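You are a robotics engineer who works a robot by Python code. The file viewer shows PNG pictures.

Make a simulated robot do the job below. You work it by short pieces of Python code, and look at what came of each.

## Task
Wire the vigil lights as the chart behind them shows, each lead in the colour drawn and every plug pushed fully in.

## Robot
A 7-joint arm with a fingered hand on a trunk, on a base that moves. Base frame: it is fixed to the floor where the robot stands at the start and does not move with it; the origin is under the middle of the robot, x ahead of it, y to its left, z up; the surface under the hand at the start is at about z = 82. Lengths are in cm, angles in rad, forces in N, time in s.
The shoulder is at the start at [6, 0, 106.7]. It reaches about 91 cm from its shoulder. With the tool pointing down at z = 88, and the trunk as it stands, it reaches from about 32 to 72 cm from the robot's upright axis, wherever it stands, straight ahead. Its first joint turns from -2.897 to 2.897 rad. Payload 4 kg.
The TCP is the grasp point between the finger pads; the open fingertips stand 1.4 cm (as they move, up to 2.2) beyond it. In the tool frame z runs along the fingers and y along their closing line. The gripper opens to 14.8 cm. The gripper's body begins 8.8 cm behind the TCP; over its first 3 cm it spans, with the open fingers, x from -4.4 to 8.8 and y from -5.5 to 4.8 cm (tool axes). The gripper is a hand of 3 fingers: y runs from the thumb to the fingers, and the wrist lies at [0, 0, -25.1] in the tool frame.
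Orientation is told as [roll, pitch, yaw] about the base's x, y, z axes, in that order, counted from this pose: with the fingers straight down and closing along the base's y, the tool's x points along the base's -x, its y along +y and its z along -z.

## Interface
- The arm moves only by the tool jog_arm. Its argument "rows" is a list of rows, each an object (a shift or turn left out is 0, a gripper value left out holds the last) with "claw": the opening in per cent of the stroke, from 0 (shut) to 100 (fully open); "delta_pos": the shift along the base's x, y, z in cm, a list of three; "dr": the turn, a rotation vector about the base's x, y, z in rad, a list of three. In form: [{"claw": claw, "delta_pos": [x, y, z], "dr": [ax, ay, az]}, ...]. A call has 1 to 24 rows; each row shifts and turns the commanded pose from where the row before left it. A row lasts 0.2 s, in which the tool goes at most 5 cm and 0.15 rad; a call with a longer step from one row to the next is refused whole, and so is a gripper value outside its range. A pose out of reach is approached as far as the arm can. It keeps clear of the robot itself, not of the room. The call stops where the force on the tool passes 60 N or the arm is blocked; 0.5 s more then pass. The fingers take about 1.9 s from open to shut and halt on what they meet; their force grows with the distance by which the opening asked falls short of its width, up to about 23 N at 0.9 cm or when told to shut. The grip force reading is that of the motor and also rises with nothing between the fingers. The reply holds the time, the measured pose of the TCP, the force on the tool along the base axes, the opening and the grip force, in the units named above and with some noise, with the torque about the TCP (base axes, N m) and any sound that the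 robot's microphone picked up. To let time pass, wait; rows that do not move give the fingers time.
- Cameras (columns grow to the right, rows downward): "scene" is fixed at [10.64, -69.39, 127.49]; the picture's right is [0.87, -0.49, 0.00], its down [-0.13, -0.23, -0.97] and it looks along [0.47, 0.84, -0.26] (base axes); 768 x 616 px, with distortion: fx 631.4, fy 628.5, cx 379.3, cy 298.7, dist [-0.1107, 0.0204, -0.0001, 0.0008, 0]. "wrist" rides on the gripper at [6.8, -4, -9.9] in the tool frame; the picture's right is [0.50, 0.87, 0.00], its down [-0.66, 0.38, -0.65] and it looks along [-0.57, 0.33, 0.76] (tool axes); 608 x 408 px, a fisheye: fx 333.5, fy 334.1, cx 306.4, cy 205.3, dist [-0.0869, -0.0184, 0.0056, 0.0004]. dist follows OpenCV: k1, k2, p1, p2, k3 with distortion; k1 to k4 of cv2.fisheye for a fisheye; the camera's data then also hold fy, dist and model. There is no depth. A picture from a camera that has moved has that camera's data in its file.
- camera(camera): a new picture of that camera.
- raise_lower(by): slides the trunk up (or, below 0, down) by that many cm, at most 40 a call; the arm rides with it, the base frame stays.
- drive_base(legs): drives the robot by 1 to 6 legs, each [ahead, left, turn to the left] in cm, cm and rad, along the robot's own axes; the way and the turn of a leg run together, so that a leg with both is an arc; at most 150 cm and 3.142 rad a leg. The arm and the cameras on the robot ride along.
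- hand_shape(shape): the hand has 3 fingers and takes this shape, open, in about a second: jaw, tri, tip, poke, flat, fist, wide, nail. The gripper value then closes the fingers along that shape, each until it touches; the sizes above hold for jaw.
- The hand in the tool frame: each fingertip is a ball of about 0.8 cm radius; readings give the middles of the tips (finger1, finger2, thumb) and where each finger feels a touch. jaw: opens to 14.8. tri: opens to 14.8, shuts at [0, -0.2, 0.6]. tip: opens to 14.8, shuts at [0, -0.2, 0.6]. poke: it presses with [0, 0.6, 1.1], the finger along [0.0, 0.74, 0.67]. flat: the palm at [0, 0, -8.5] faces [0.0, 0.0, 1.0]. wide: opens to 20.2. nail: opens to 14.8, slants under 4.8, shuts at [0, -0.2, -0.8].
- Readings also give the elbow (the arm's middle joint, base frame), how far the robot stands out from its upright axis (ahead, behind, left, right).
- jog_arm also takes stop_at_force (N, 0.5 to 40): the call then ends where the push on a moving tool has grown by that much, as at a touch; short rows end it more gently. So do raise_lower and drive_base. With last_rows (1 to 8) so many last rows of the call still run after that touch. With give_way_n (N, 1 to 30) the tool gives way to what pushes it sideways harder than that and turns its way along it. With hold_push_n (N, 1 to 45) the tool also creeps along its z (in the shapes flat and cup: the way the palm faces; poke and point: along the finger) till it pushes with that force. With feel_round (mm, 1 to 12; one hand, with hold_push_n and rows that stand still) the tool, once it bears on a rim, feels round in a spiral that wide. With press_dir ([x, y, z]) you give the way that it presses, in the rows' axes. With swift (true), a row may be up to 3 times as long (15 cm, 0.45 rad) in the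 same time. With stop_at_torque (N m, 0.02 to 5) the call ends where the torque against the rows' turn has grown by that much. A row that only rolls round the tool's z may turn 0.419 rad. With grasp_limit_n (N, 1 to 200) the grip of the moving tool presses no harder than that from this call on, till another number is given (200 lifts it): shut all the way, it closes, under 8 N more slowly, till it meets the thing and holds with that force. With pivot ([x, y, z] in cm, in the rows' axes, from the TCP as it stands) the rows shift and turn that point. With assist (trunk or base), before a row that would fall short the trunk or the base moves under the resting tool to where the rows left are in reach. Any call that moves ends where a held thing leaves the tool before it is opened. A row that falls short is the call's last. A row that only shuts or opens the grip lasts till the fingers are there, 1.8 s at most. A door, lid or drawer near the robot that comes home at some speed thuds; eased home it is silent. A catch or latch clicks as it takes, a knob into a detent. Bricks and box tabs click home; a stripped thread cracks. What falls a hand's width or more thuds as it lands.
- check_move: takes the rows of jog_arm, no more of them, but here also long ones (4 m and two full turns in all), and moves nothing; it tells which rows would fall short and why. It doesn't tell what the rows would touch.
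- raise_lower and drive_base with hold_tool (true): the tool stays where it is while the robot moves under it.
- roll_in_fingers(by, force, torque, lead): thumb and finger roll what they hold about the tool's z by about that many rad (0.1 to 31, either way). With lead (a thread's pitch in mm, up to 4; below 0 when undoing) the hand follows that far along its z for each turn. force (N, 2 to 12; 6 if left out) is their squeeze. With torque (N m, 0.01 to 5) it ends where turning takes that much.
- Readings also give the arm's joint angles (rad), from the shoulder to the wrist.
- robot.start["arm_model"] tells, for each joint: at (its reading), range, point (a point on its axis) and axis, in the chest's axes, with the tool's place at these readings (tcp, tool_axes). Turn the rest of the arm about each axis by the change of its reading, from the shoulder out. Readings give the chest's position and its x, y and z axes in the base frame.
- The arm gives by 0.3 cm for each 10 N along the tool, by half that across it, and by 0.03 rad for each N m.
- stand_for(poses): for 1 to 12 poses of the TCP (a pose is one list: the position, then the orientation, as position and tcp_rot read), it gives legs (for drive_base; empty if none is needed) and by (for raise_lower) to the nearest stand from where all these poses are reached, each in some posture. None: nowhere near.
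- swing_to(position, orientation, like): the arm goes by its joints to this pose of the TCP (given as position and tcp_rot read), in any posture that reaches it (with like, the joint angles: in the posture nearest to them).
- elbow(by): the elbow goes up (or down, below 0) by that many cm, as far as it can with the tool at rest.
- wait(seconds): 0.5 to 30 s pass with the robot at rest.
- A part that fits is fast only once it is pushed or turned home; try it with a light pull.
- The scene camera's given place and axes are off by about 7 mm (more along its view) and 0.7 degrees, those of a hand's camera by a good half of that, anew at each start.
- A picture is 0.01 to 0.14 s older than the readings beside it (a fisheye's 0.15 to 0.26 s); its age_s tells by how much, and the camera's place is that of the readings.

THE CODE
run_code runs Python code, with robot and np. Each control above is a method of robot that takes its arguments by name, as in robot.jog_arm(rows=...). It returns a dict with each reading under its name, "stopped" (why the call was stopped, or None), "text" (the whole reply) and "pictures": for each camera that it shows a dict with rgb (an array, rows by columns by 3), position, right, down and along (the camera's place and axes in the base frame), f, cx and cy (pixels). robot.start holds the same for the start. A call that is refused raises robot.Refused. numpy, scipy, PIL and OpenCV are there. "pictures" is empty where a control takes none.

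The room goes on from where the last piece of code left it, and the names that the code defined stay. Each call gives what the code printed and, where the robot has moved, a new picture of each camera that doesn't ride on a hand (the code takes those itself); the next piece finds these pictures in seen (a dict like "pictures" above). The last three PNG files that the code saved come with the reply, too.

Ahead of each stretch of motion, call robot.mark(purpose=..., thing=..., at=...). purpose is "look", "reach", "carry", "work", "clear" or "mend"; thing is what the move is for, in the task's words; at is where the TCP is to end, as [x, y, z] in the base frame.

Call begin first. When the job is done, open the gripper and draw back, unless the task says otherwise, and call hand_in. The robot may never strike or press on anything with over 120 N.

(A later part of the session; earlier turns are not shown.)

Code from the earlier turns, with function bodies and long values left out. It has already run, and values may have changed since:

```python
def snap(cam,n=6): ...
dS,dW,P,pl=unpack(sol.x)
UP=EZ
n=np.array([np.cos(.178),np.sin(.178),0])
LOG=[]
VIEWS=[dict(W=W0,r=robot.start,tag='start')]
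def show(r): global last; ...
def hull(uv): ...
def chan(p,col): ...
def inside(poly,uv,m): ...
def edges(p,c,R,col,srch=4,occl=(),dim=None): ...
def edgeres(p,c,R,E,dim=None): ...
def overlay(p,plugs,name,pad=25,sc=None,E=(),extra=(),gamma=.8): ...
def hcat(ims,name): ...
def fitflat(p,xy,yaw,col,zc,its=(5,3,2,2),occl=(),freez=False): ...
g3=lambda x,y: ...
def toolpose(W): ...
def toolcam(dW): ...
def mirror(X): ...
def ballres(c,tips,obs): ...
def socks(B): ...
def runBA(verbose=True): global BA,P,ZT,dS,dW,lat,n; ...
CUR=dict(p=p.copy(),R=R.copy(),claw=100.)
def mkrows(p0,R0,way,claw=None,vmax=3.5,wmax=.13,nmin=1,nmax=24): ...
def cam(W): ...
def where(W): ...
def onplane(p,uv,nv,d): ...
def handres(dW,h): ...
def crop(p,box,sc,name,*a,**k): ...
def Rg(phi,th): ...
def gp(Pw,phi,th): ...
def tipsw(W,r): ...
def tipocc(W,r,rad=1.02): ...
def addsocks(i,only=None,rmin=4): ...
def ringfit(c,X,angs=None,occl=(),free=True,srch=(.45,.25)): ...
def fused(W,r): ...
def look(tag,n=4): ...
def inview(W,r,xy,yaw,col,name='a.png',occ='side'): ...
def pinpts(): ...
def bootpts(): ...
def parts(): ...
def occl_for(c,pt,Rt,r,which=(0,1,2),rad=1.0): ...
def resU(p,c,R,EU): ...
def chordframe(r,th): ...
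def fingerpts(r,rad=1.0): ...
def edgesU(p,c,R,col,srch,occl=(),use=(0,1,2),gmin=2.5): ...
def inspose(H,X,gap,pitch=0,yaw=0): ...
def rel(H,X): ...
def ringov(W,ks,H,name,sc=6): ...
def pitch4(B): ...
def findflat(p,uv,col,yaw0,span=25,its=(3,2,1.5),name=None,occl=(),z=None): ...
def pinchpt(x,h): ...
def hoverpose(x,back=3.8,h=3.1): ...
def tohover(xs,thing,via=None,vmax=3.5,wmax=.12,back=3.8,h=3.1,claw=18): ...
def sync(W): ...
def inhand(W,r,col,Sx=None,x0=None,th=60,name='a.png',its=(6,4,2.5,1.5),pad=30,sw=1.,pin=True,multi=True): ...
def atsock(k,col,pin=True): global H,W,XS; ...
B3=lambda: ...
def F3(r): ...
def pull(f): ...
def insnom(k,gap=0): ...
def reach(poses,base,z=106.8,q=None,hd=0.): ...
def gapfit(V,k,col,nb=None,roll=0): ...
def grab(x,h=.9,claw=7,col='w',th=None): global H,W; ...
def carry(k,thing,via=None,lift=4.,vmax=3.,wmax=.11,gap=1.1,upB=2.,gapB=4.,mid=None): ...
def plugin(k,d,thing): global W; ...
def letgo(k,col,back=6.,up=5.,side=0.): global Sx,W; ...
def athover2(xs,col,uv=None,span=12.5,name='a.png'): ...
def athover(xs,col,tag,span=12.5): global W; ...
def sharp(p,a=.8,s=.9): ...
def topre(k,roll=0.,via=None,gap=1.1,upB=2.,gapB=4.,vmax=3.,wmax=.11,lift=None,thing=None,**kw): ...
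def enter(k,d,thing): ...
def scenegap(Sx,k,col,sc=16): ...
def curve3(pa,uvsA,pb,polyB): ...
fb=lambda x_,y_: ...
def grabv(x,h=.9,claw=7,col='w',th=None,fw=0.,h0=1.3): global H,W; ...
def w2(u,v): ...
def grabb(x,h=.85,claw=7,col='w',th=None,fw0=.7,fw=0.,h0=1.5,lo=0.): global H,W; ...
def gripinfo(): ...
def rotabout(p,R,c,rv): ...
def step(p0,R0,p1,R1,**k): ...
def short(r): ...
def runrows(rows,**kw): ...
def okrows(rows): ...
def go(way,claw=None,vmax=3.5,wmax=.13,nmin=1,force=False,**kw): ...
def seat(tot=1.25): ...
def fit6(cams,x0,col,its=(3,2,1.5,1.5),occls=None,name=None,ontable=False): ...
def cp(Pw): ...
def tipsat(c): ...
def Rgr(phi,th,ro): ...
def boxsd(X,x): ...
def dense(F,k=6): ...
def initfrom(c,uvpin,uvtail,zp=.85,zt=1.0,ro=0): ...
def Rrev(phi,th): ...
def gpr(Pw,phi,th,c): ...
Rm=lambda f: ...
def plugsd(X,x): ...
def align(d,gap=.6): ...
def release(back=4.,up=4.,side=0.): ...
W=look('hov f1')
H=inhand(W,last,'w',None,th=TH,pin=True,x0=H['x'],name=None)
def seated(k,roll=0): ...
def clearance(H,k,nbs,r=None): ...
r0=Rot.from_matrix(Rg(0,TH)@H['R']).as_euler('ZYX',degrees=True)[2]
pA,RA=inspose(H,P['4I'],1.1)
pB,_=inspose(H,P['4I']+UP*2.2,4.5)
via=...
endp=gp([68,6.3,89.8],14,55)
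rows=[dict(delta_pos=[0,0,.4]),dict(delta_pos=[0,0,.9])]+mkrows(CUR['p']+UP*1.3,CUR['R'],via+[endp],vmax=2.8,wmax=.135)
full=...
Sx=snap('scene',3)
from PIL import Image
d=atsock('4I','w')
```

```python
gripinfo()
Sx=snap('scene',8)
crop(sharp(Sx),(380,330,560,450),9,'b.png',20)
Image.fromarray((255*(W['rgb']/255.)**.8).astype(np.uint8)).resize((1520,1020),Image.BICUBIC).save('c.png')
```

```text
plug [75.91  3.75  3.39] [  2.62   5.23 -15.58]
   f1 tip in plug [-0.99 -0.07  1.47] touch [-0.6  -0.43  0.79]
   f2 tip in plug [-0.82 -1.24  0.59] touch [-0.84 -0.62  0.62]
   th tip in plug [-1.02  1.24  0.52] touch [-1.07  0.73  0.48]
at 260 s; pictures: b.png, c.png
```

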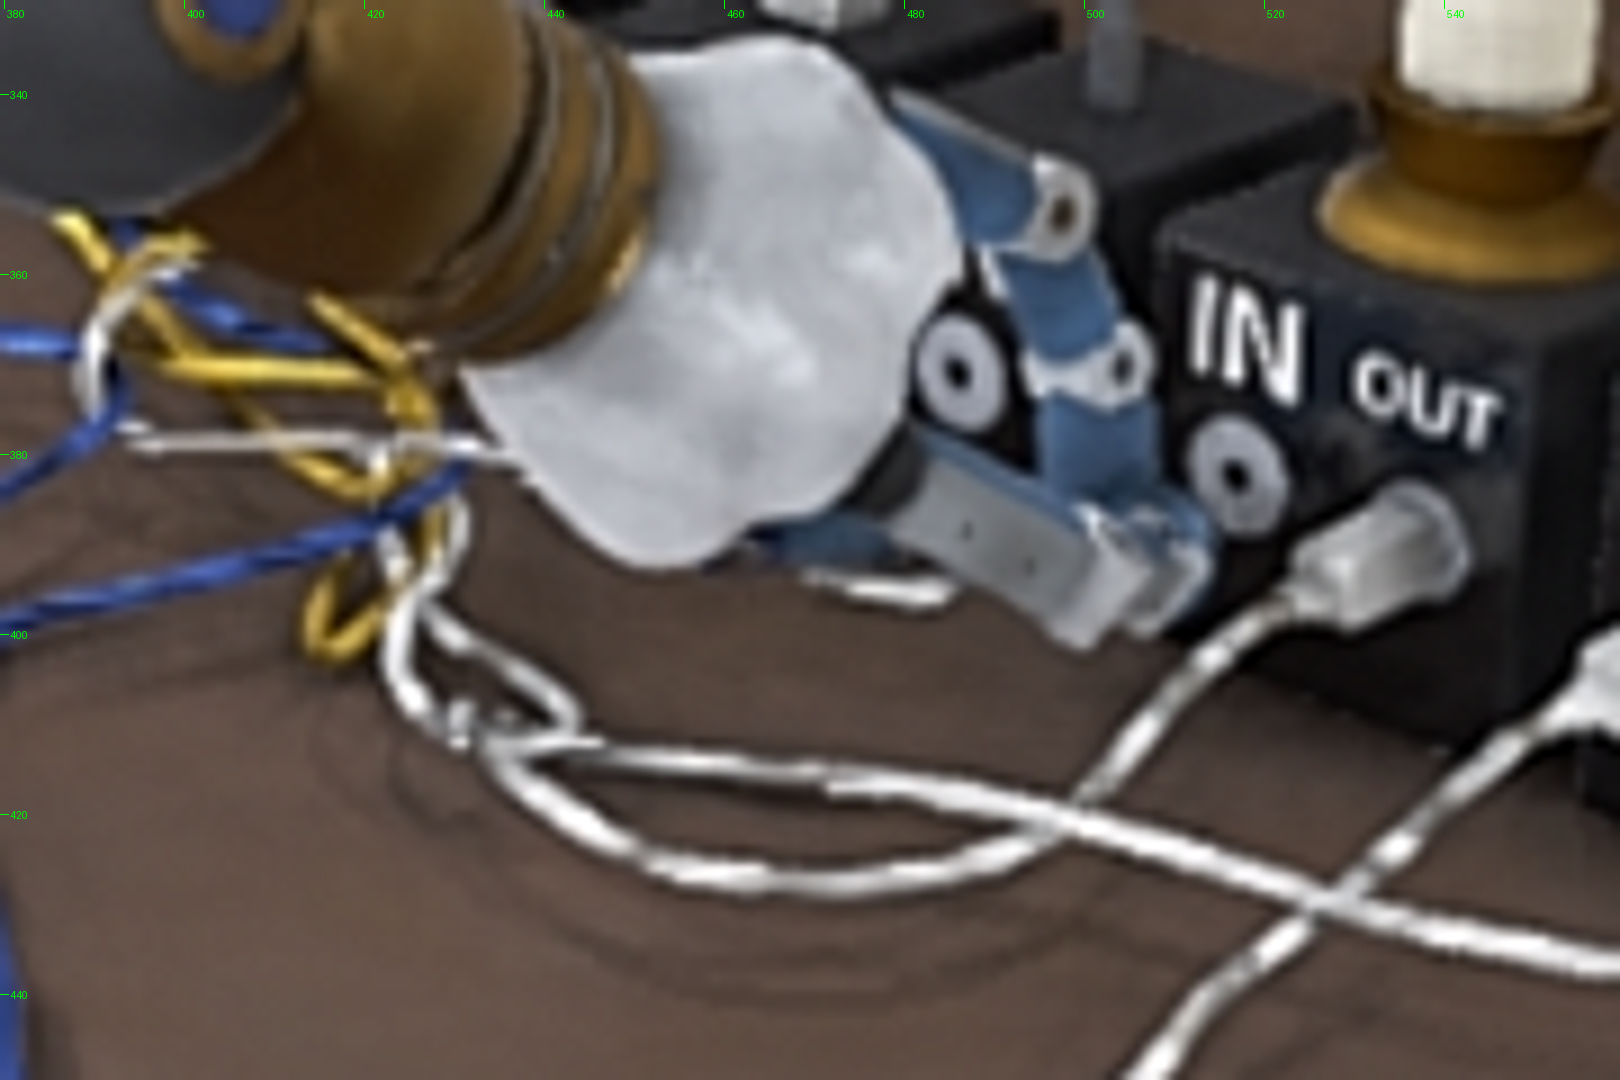

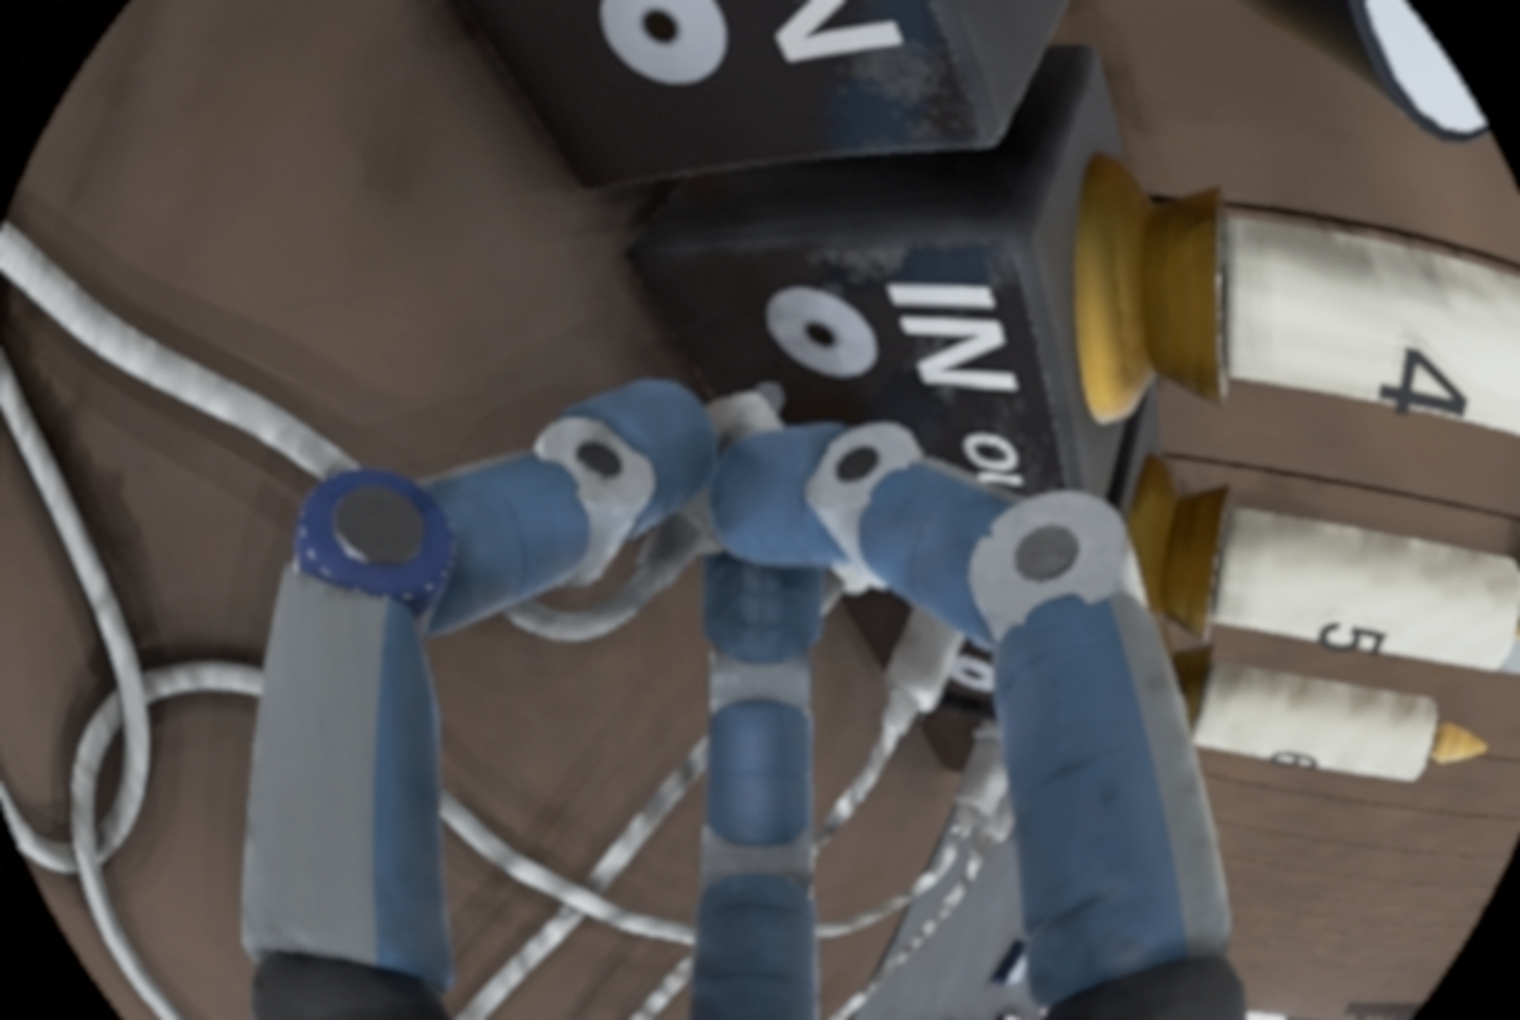

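```python
r=align(d,gap=.45)
d=atsock('4I','w'); gripinfo()
```

```text
t 260.9 stop None pos [75.03, 3.98, 87.43] rot [0.909, 0.74, -1.895] F [-0.9, 1.7, -0.6] T [0.01, 0.04, -0.02] w 1.07 g 11.6
   tips [[0.22, 0.1, 0.12], [-0.8, 0.74, 0.51], [-0.04, -1.51, 0.54]] q [0.126, 0.866, -0.079, 1.798, 2.608, 0.682, -1.957]
    {'touch': [[-0.3, 0.1, 0.52], [-0.58, 0.42, 0.52], [-0.15, -0.98, 0.51]], "joints allow a turn about the tool's z of": [5.585, -2.443]}
tool(cam) [75.07  3.99 87.4 ] minus cmd [-0.11  0.01  0.1 ] minus reading [ 0.04  0.01 -0.03] rot err [-0.06  0.07 -0.2 ]
inhand [  0.73  -0.1   -0.59  -8.33 -13.79   0.58] sd [0.05 0.04 0.09 1.16 1.98 2.91] n [[22, 19, 6]] score 28 rms 0.77
ring off [-0.05  0.1 ] R 1.137 rms 0.012
tip rel (in,left,up) [-0.7   0.12  0.15] yaw err -1.5 pitch -2.9 roll -18.2
plug [76.12  4.04  4.24] [  9.2    2.87 -18.24]
   f1 tip in plug [-0.9  -0.23  1.27] touch [-0.69 -0.39  0.67]
   f2 tip in plug [-0.69 -1.17  0.45] touch [-0.7  -0.79  0.53]
   th tip in plug [-1.02  1.18  0.35] touch [-0.94  0.65  0.44]
at 261 s; pictures: scene, a.png
```

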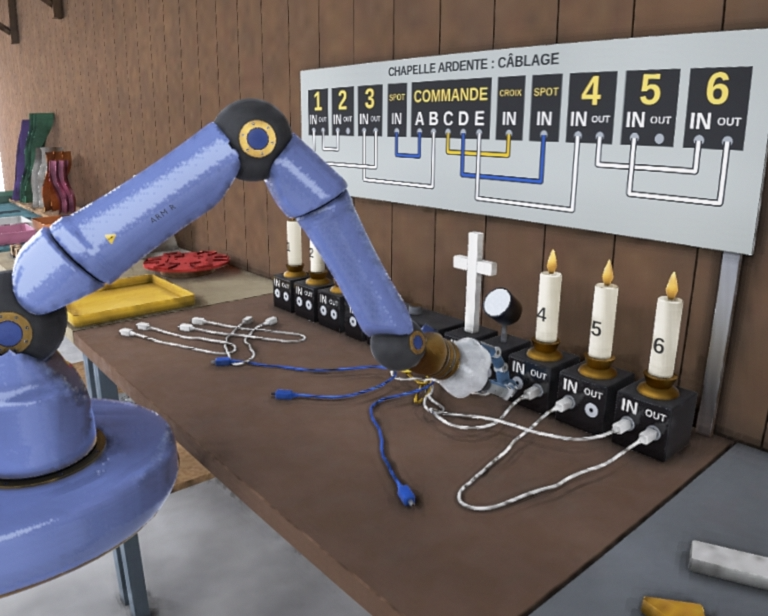

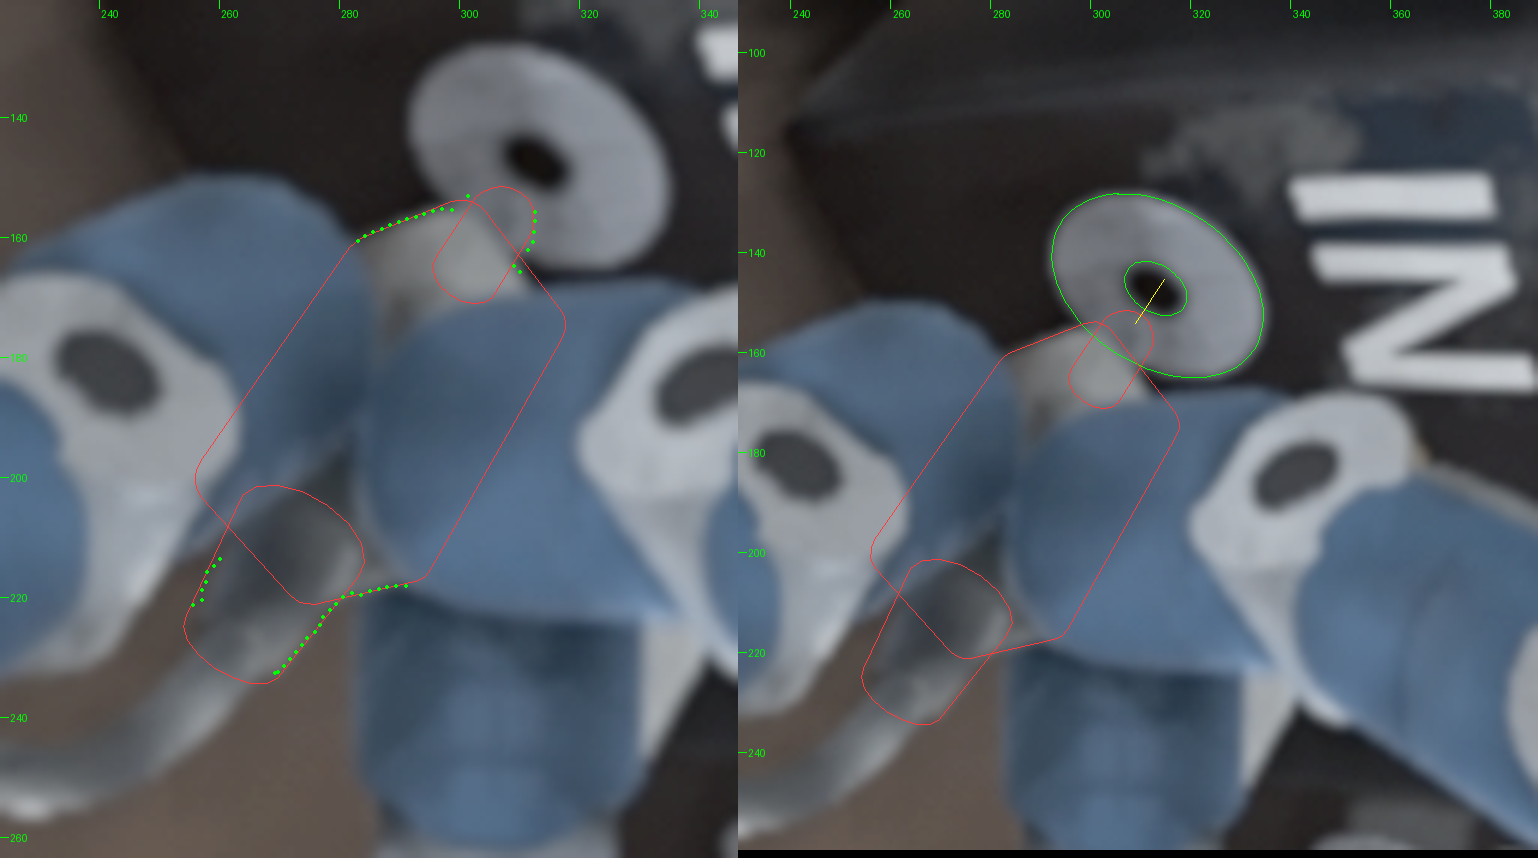

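```python
for v in VIEWS:
    if v['tag'].startswith('pre'):
        T=np.array(v['r']['fingertips']); print(v['tag'],'f2-th %.2f'%np.linalg.norm(T[1]-T[2]),'g',v['r']['grasp_force'],'F',v['r']['contact_force'],T.tolist())
Sx=snap('scene',8)
crop(sharp(Sx),(360,330,560,450),8,'b.png',20)
Image.fromarray((255*(W['rgb']/255.)**.8).astype(np.uint8)).resize((1520,1020),Image.BICUBIC).save('c.png')
```

```text
pre w1 f2-th 14.21 g 0.1 F [-0.5, -0.7, -0.1] [[7.04, 4.1, 0.61], [-7.06, 4.08, 0.64], [0.03, -8.24, 0.63]]
pre 6O f2-th 2.38 g 12.0 F [0.6, -0.1, -0.2] [[0.24, 0.05, -0.06], [-1.19, 0.63, 0.49], [0.07, -1.39, 0.53]]
pre 5I f2-th 2.50 g 12.1 F [0.0, 0.0, 0.5] [[0.23, 0.1, 0.05], [-1.27, 0.75, 0.58], [0.01, -1.4, 0.5]]
pre 4O f2-th 2.31 g 21.5 F [-0.2, 0.6, -1.5] [[0.08, 0.1, -0.13], [-1.08, 0.61, 0.28], [0.06, -1.4, 0.4]]
pre 6I f2-th 2.42 g 12.2 F [0.3, 1.0, 0.8] [[0.05, -0.04, -0.21], [-1.03, 0.68, 0.41], [-0.01, -1.51, 0.41]]
pre C f2-th 2.46 g 12.2 F [-0.4, 0.2, -0.3] [[0.21, 0.08, -0.22], [-1.21, 0.73, 0.44], [0.02, -1.4, 0.39]]
pre X f2-th 2.63 g 4.6 F [-0.9, 0.4, 0.7] [[0.62, 0.38, 0.36], [-1.11, 1.01, 0.61], [-0.01, -1.38, 0.57]]
pre X b f2-th 2.63 g 4.6 F [-0.9, 0.4, 0.7] [[0.62, 0.38, 0.36], [-1.11, 1.01, 0.61], [-0.01, -1.38, 0.57]]
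pre D f2-th 2.38 g 6.7 F [0.6, -0.5, 1.0] [[0.38, 0.3, 0.19], [-1.04, 0.69, 0.62], [0.09, -1.41, 0.65]]
press f2 f2-th 1.63 g 0.0 F [0.5, -0.1, 0.7] [[0.8, 0.42, 0.63], [-0.74, 0.47, 0.69], [0.05, -0.95, 0.57]]
pre E f2-th 2.38 g 11.8 F [-0.5, 1.0, 0.4] [[0.2, 0.08, -0.13], [-1.2, 0.67, 0.45], [-0.04, -1.41, 0.45]]
pre E f2-th 2.38 g 12.5 F [-0.1, -0.7, -0.2] [[0.2, 0.08, -0.13], [-1.2, 0.67, 0.45], [-0.04, -1.41, 0.45]]
pre 4I f2-th 2.49 g 8.2 F [-0.1, 0.6, -0.1] [[0.2, 0.06, -0.01], [-0.99, 0.83, 0.42], [-0.01, -1.46, 0.51]]
pre 4I f2-th 2.38 g 11.6 F [-0.9, 1.7, -0.6] [[0.22, 0.1, 0.12], [-0.8, 0.74, 0.51], [-0.04, -1.51, 0.54]]
at 261 s; pictures: b.png, c.png
```

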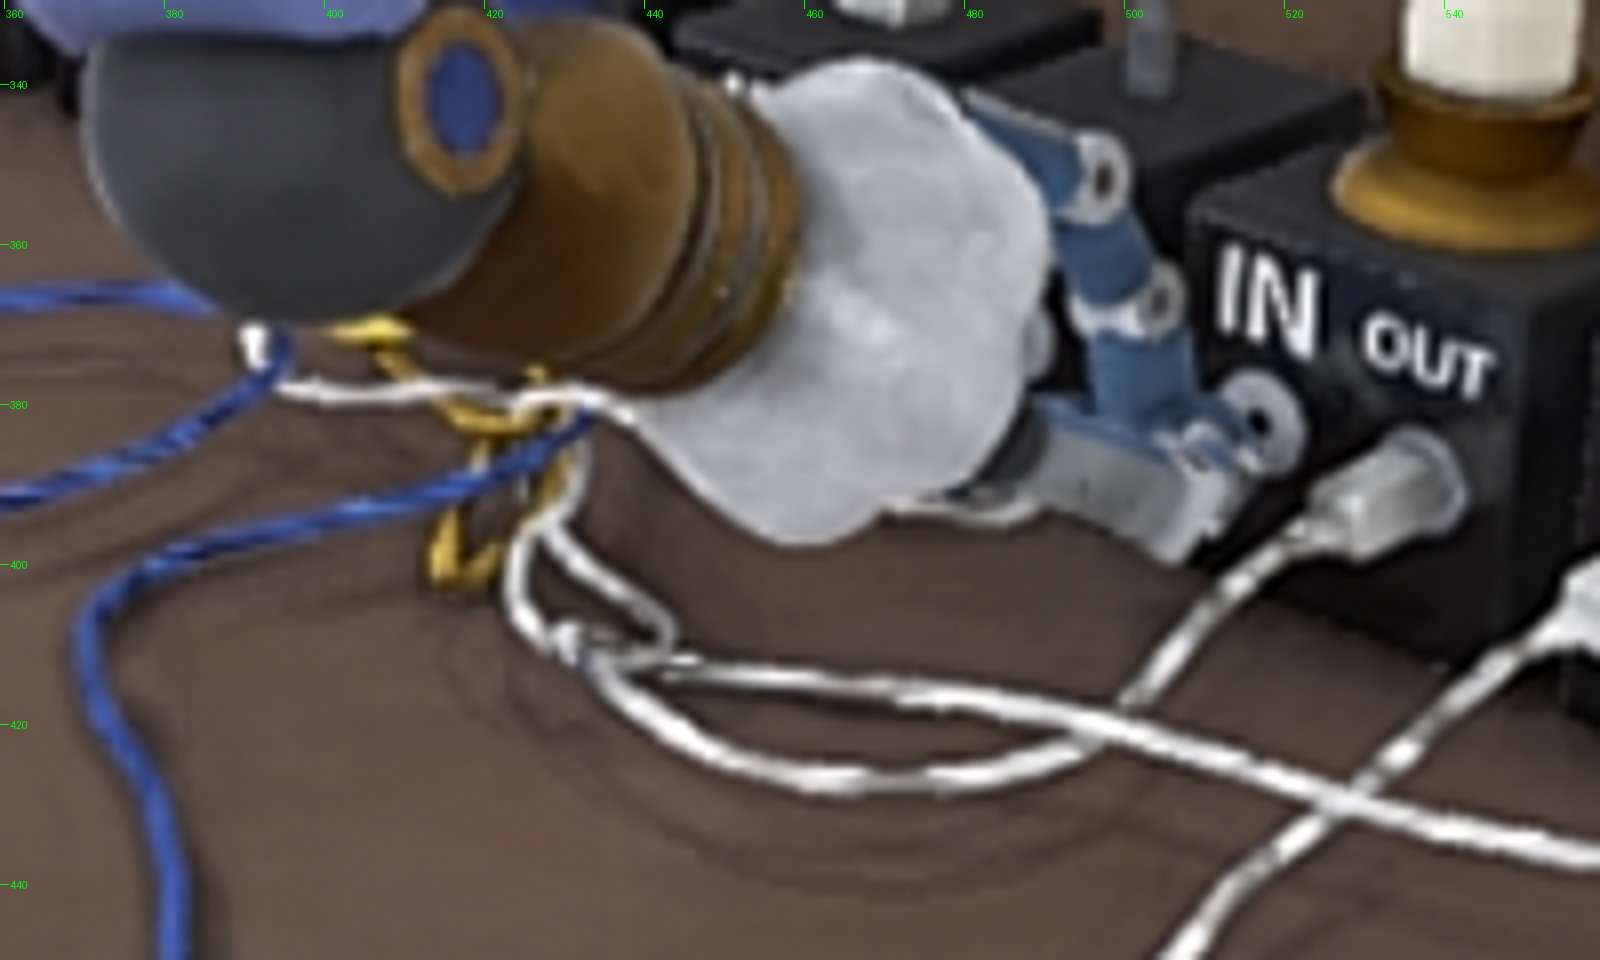

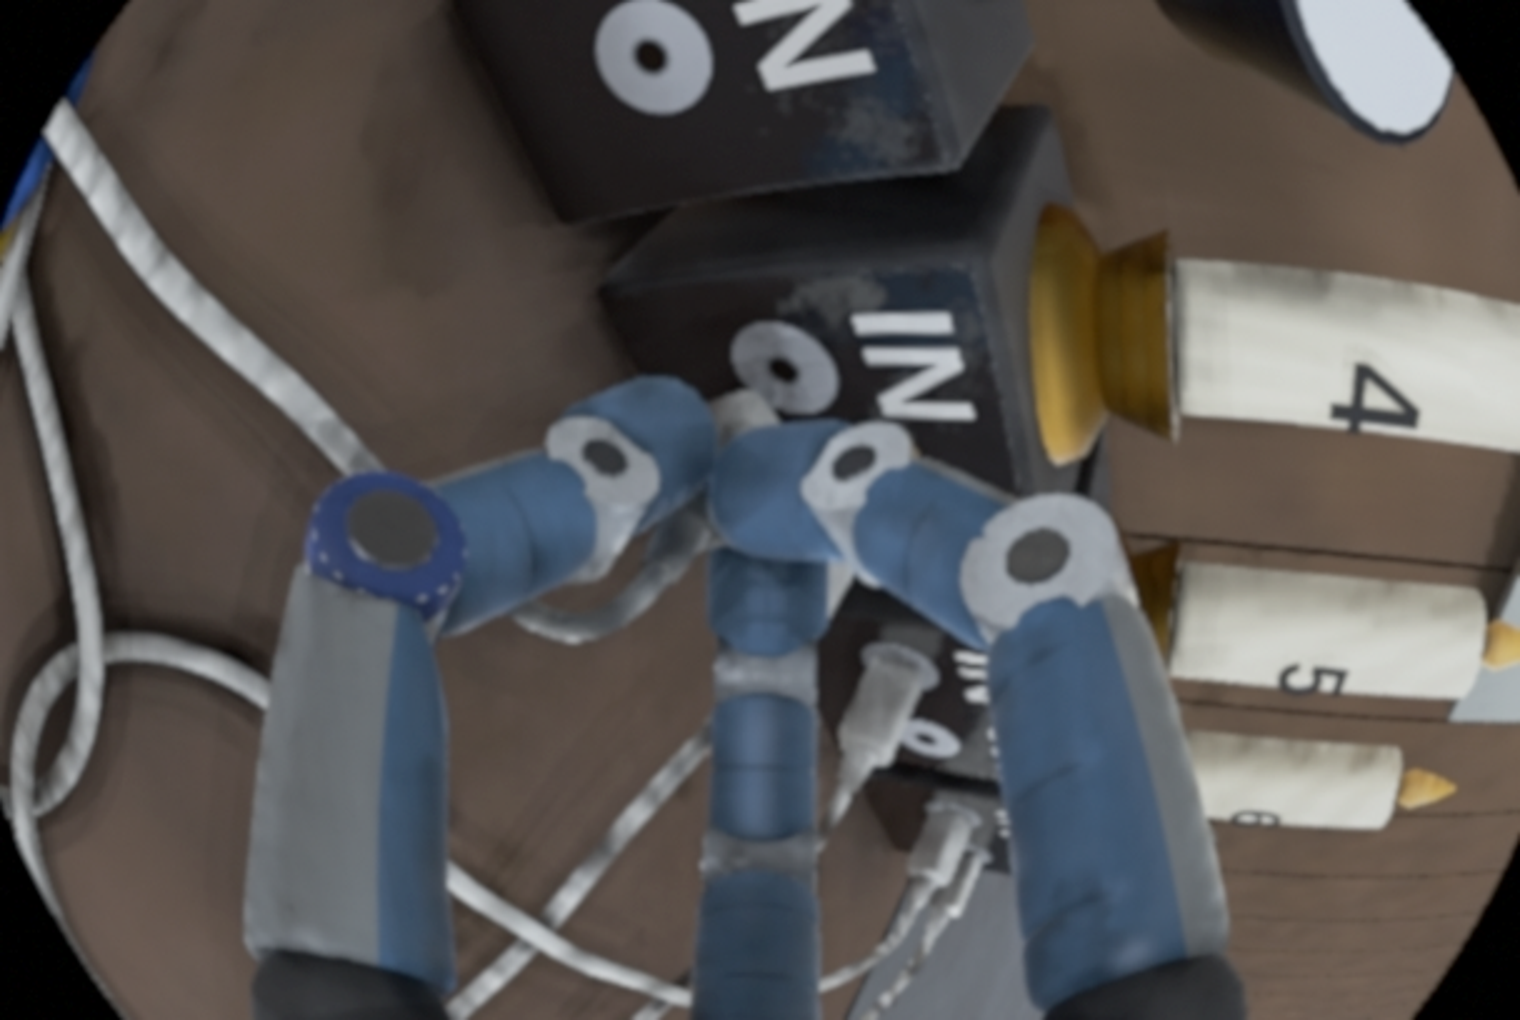

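```python
d=np.array([-0.68,0.07,0.10])
ok=plugin('4I',d,'white lead, plug into candle 4 IN')
```

```text
t 262.8 stop None pos [75.86, 4.12, 87.26] rot [0.946, 0.753, -1.853] F [-4.8, 2.2, 0.2] T [0.05, 0.02, -0.01] w 1.08 g 11.8
   tips [[0.22, 0.1, 0.12], [-0.8, 0.74, 0.51], [-0.04, -1.51, 0.54]] q [0.134, 0.894, -0.077, 1.765, 2.594, 0.714, -1.955]
    {'mean force': [-4.78, 2.17, 1.17], 'touch': [[-0.34, 0.2, 0.88], [-0.56, 0.33, 0.48], [-0.21, -1.05, 0.6]], "joints allow a turn about the tool's z of": [5.76, -2.269]}
F [-4.29  3.02  1.17] travel [ 0.84 -0.02 -0.17]
NOT DONE [-3.26  0.25  1.4 ]
at 263 s; pictures: scene, b.png
```

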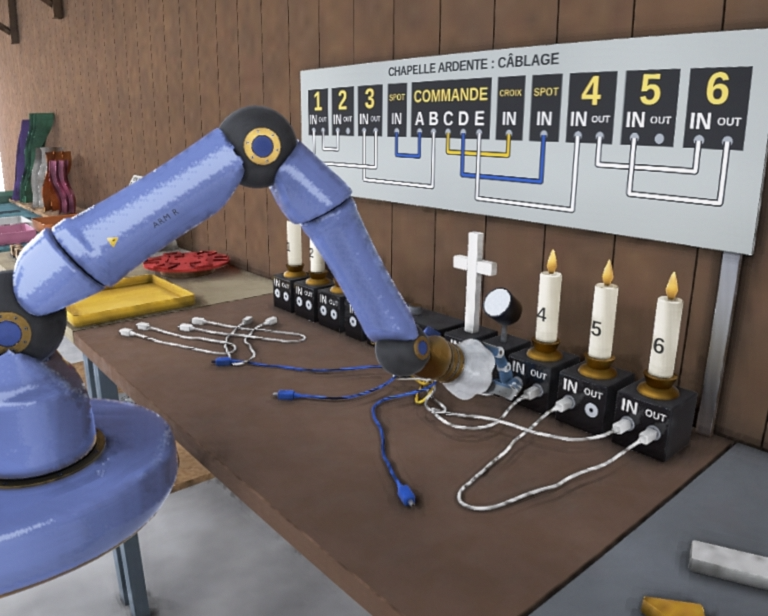

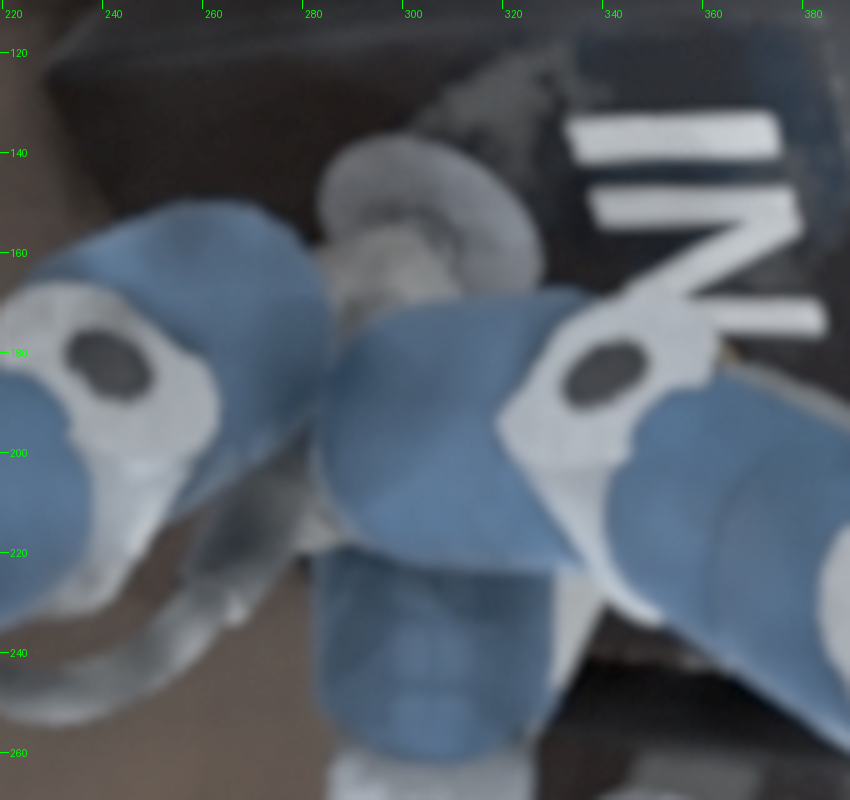

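```python
d=atsock('4I','w',pin=False); gripinfo()
crop(sharp(W,1.2,1.2),(275,130,335,185),20,'b.png',10,gamma=.6)
for i,r_ in enumerate(LOG):
    if 'mean force' in r_ and abs(r_['position'][2]-86.8)<1.2 and r_['position'][0]>68: print(i,r_['clock'],np.round(np.array(r_['mean force'])@B3(),1),r_.get('heard'))
```

```text
tool(cam) [75.89  4.14 87.25] minus cmd [-0.24  0.1   0.17] minus reading [ 0.03  0.02 -0.01] rot err [-0.06  0.19 -0.17]
inhand [  0.72  -0.09  -0.63  -7.47 -12.99   1.2 ] sd [0.07 0.06 0.14 1.86 3.92 3.22] n [[23, 21]] score 28 rms 0.73
ring off [0.1  0.07] R 1.127 rms 0.010
tip rel (in,left,up) [0.17 0.06 0.11] yaw err 0.5 pitch -0.7 roll -17.8
plug [76.96  4.22  4.09] [ 11.23   0.71 -17.75]
   f1 tip in plug [-0.88 -0.22  1.33] touch [-0.35 -0.46  0.58]
   f2 tip in plug [-0.7  -1.17  0.51] touch [-0.75 -0.71  0.59]
   th tip in plug [-1.    1.18  0.39] touch [-0.88  0.7   0.38]
11 30.8 [-2.9  1.8  1.7] None
12 31.9 [1.6 0.8 2.2] None
17 45.6 [-3.2  0.8  0.1] None
18 48.0 [-11.5   0.8   1.1] snap
19 49.1 [ 1.8 -0.3  0.5] None
25 65.8 [-2.7  1.3  0.5] None
26 68.3 [-12.2   2.1   2.5] snap
27 69.8 [2.9 0.4 2.5] None
33 96.7 [-3.4  1.7  0.3] None
34 98.8 [-10.9   2.4   2.2] snap
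35 99.9 [2.3 0.4 1.1] None
40 112.9 [-2.3  0.  -0.2] None
41 115.2 [-9.8 -0.1  0.3] snap
42 116.3 [3.8 0.6 0.2] None
49 133.0 [-2.4 -0.4 -0.3] None
50 134.1 [-2.3  0.3  0.3] None
51 136.3 [-11.2   1.1   3.2] snap
52 137.8 [2.  1.1 1.7] None
61 161.5 [-2.5 -0.6  0.6] None
62 162.1 [-2.7 -0.   0.6] None
63 164.6 [-10.9  -1.2   2. ] snap
64 166.1 [ 1.9 -0.   2.4] None
88 232.3 [-1.6 -0.5  0.8] None
89 234.7 [-9.5 -1.1  0.7] snap
90 236.2 [ 1.6 -0.3 -0.5] None
100 262.8 [-4.3  3.   1.2] None
at 263 s; pictures: a.png, b.png
```

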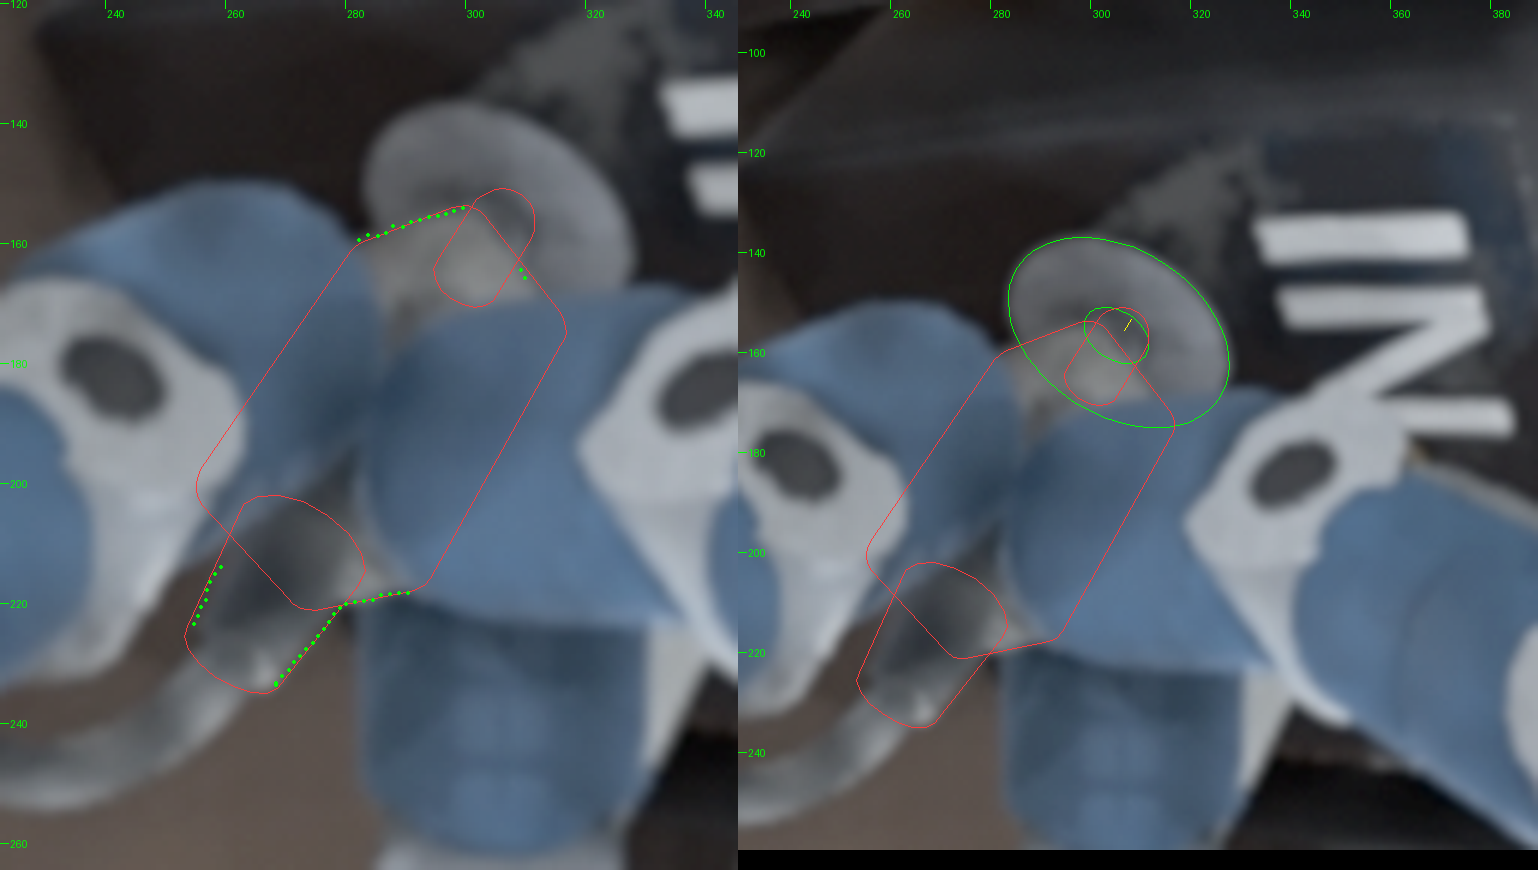

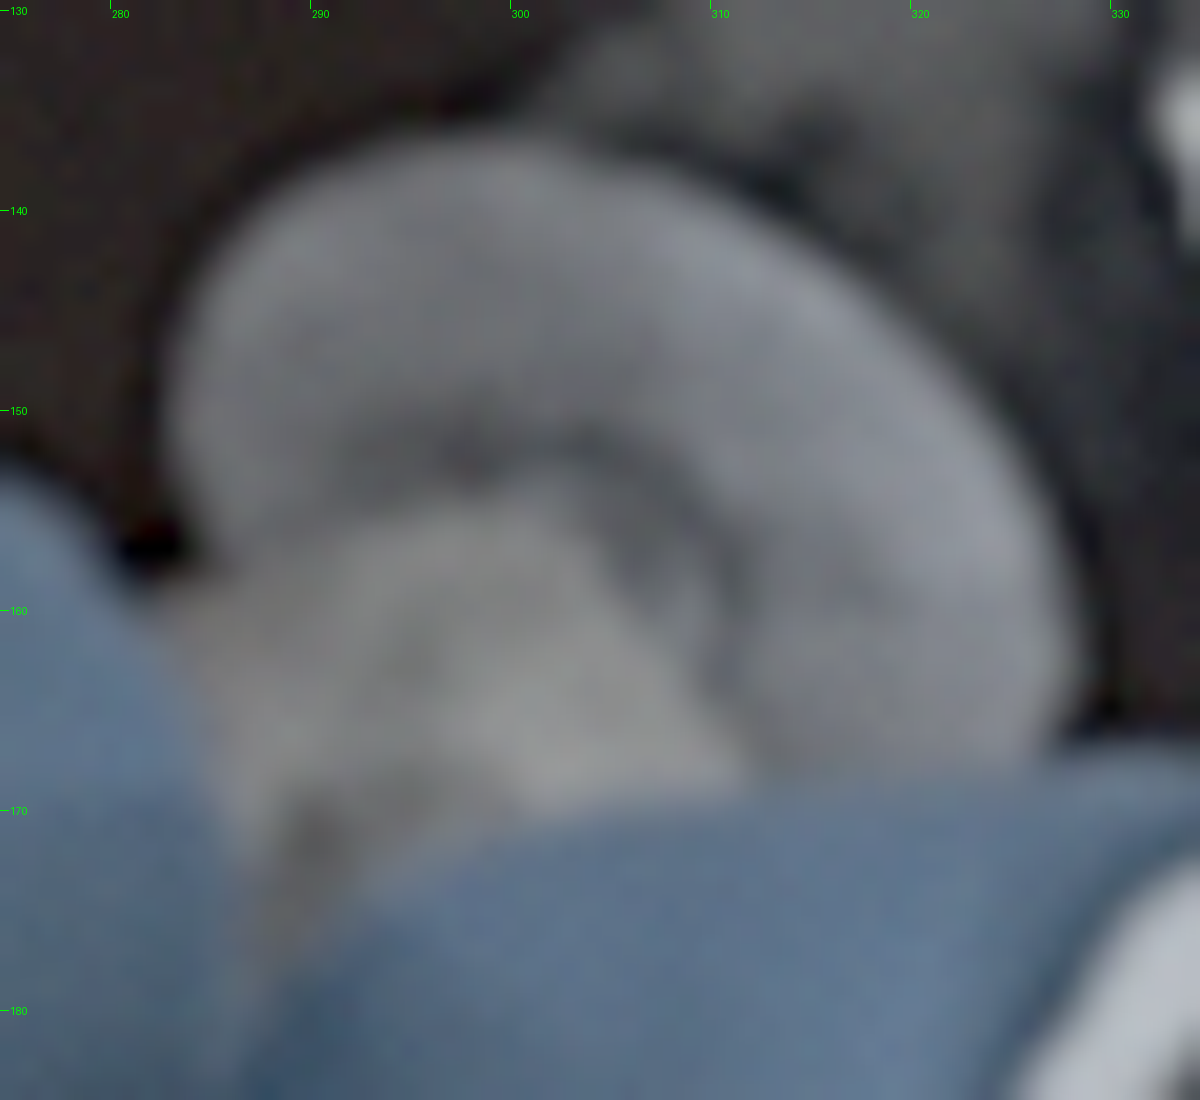

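```python
r,f=seat(1.35)
if r.get('heard'): f=pull(f)
print((np.array(last['position'])-P['4I'])@B3())
W=look('in 4I'); crop(W,(220,110,390,270),5,'b.png',20,gamma=.7)
```

```text
t 265.1 stop None pos [76.9, 4.29, 87.27] rot [0.941, 0.752, -1.855] F [-11.9, 1.9, 4.2] T [-0.01, 0.06, -0.08] w 1.09 g 12.3
   tips [[0.18, -0.13, 0.11], [-0.67, 0.9, 0.32], [-0.04, -1.51, 0.54]] q [0.127, 0.909, -0.073, 1.721, 2.587, 0.686, -1.937]
    {'mean force': [-13.72, 1.61, 4.47], 'touch': [[-0.4, 0.12, 0.59], [-0.51, 0.39, 0.9], [-0.19, -1.15, 0.5]], "joints allow a turn about the tool's z of": [5.76, -2.269], 'heard': 'snap'}
F [-13.18   4.13   4.47] heard snap
t 266.1 stop None pos [76.66, 4.27, 87.38] rot [0.949, 0.754, -1.85] F [1.4, 2.9, 1.9] T [0.03, -0.02, -0.04] w 1.02 g 10.7
   tips [[0.09, 0.03, -0.02], [-0.54, 1.0, 0.43], [0.01, -1.33, 0.57]] q [0.126, 0.908, -0.079, 1.735, 2.595, 0.703, -1.944]
    {'mean force': [1.29, 2.64, 1.77], 'touch': [[-0.43, 0.12, 0.6], [-0.46, 0.45, 0.97], [-0.28, -0.94, 0.48]], "joints allow a turn about the tool's z of": [5.76, -2.269]}
pull F [1.76 2.35 1.77]
[-2.45  0.25  1.52]
at 266 s; pictures: scene, b.png
```

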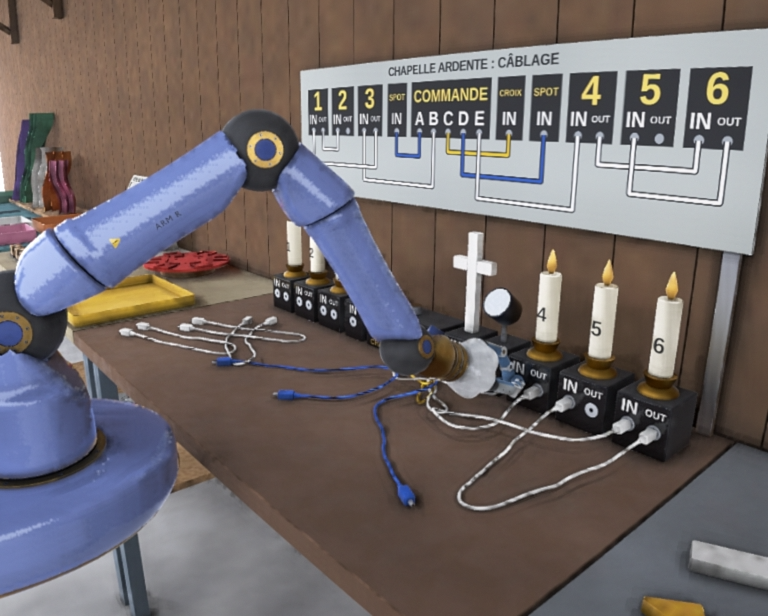

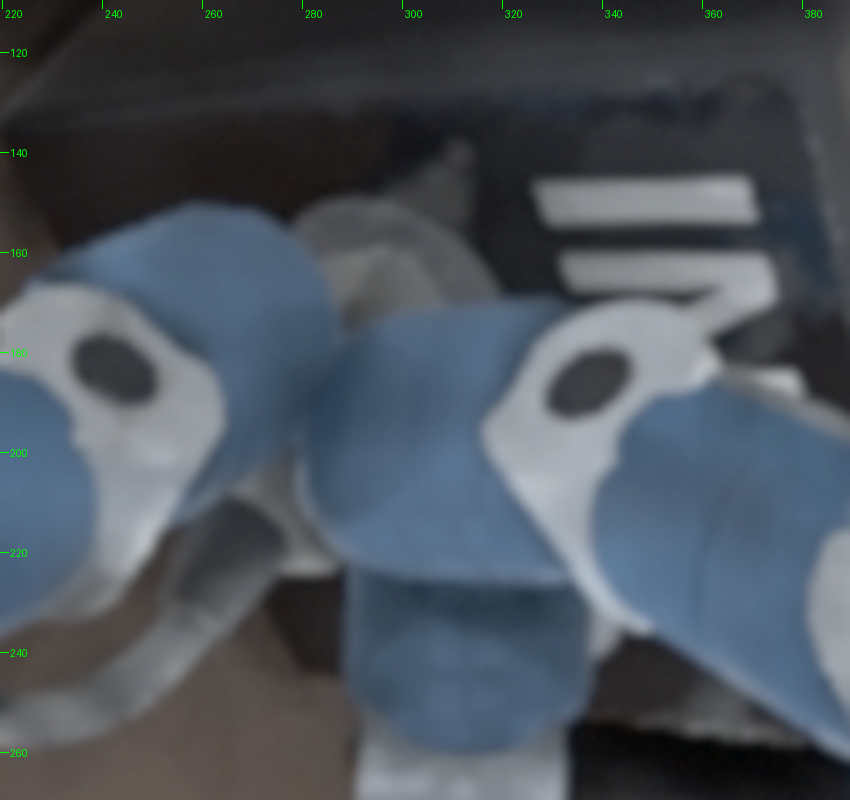

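```python
letgo('4I','w',back=7,up=7,side=0)
crop(sharp(Sx),(340,300,560,530),6,'b.png',20)
```

```text
t 268.6 stop None pos [69.72, 2.83, 94.16] rot [0.949, 0.754, -1.85] F [-0.5, 0.3, 0.0] T [0.01, -0.03, 0.06] w 2.74 g 0.0
   tips [[1.75, 1.01, 0.61], [-1.87, 0.96, 0.67], [-0.01, -2.2, 0.57]] q [0.178, 0.628, -0.087, 2.033, 2.515, 0.737, -1.932]
    {"joints allow a turn about the tool's z of": [5.585, -2.443]}
tool(cam) [69.68  2.87 94.15] minus cmd [-0.06  0.04  0.06] minus reading [-0.04  0.04 -0.01] rot err [-0.05 -0.   -0.1 ]
after 4I 4I gap 0.10 yaw -5.4 pitch 0.1 roll -3.1 ring off [0.12 0.18] 36
at 269 s; pictures: scene, a.png, b.png
```

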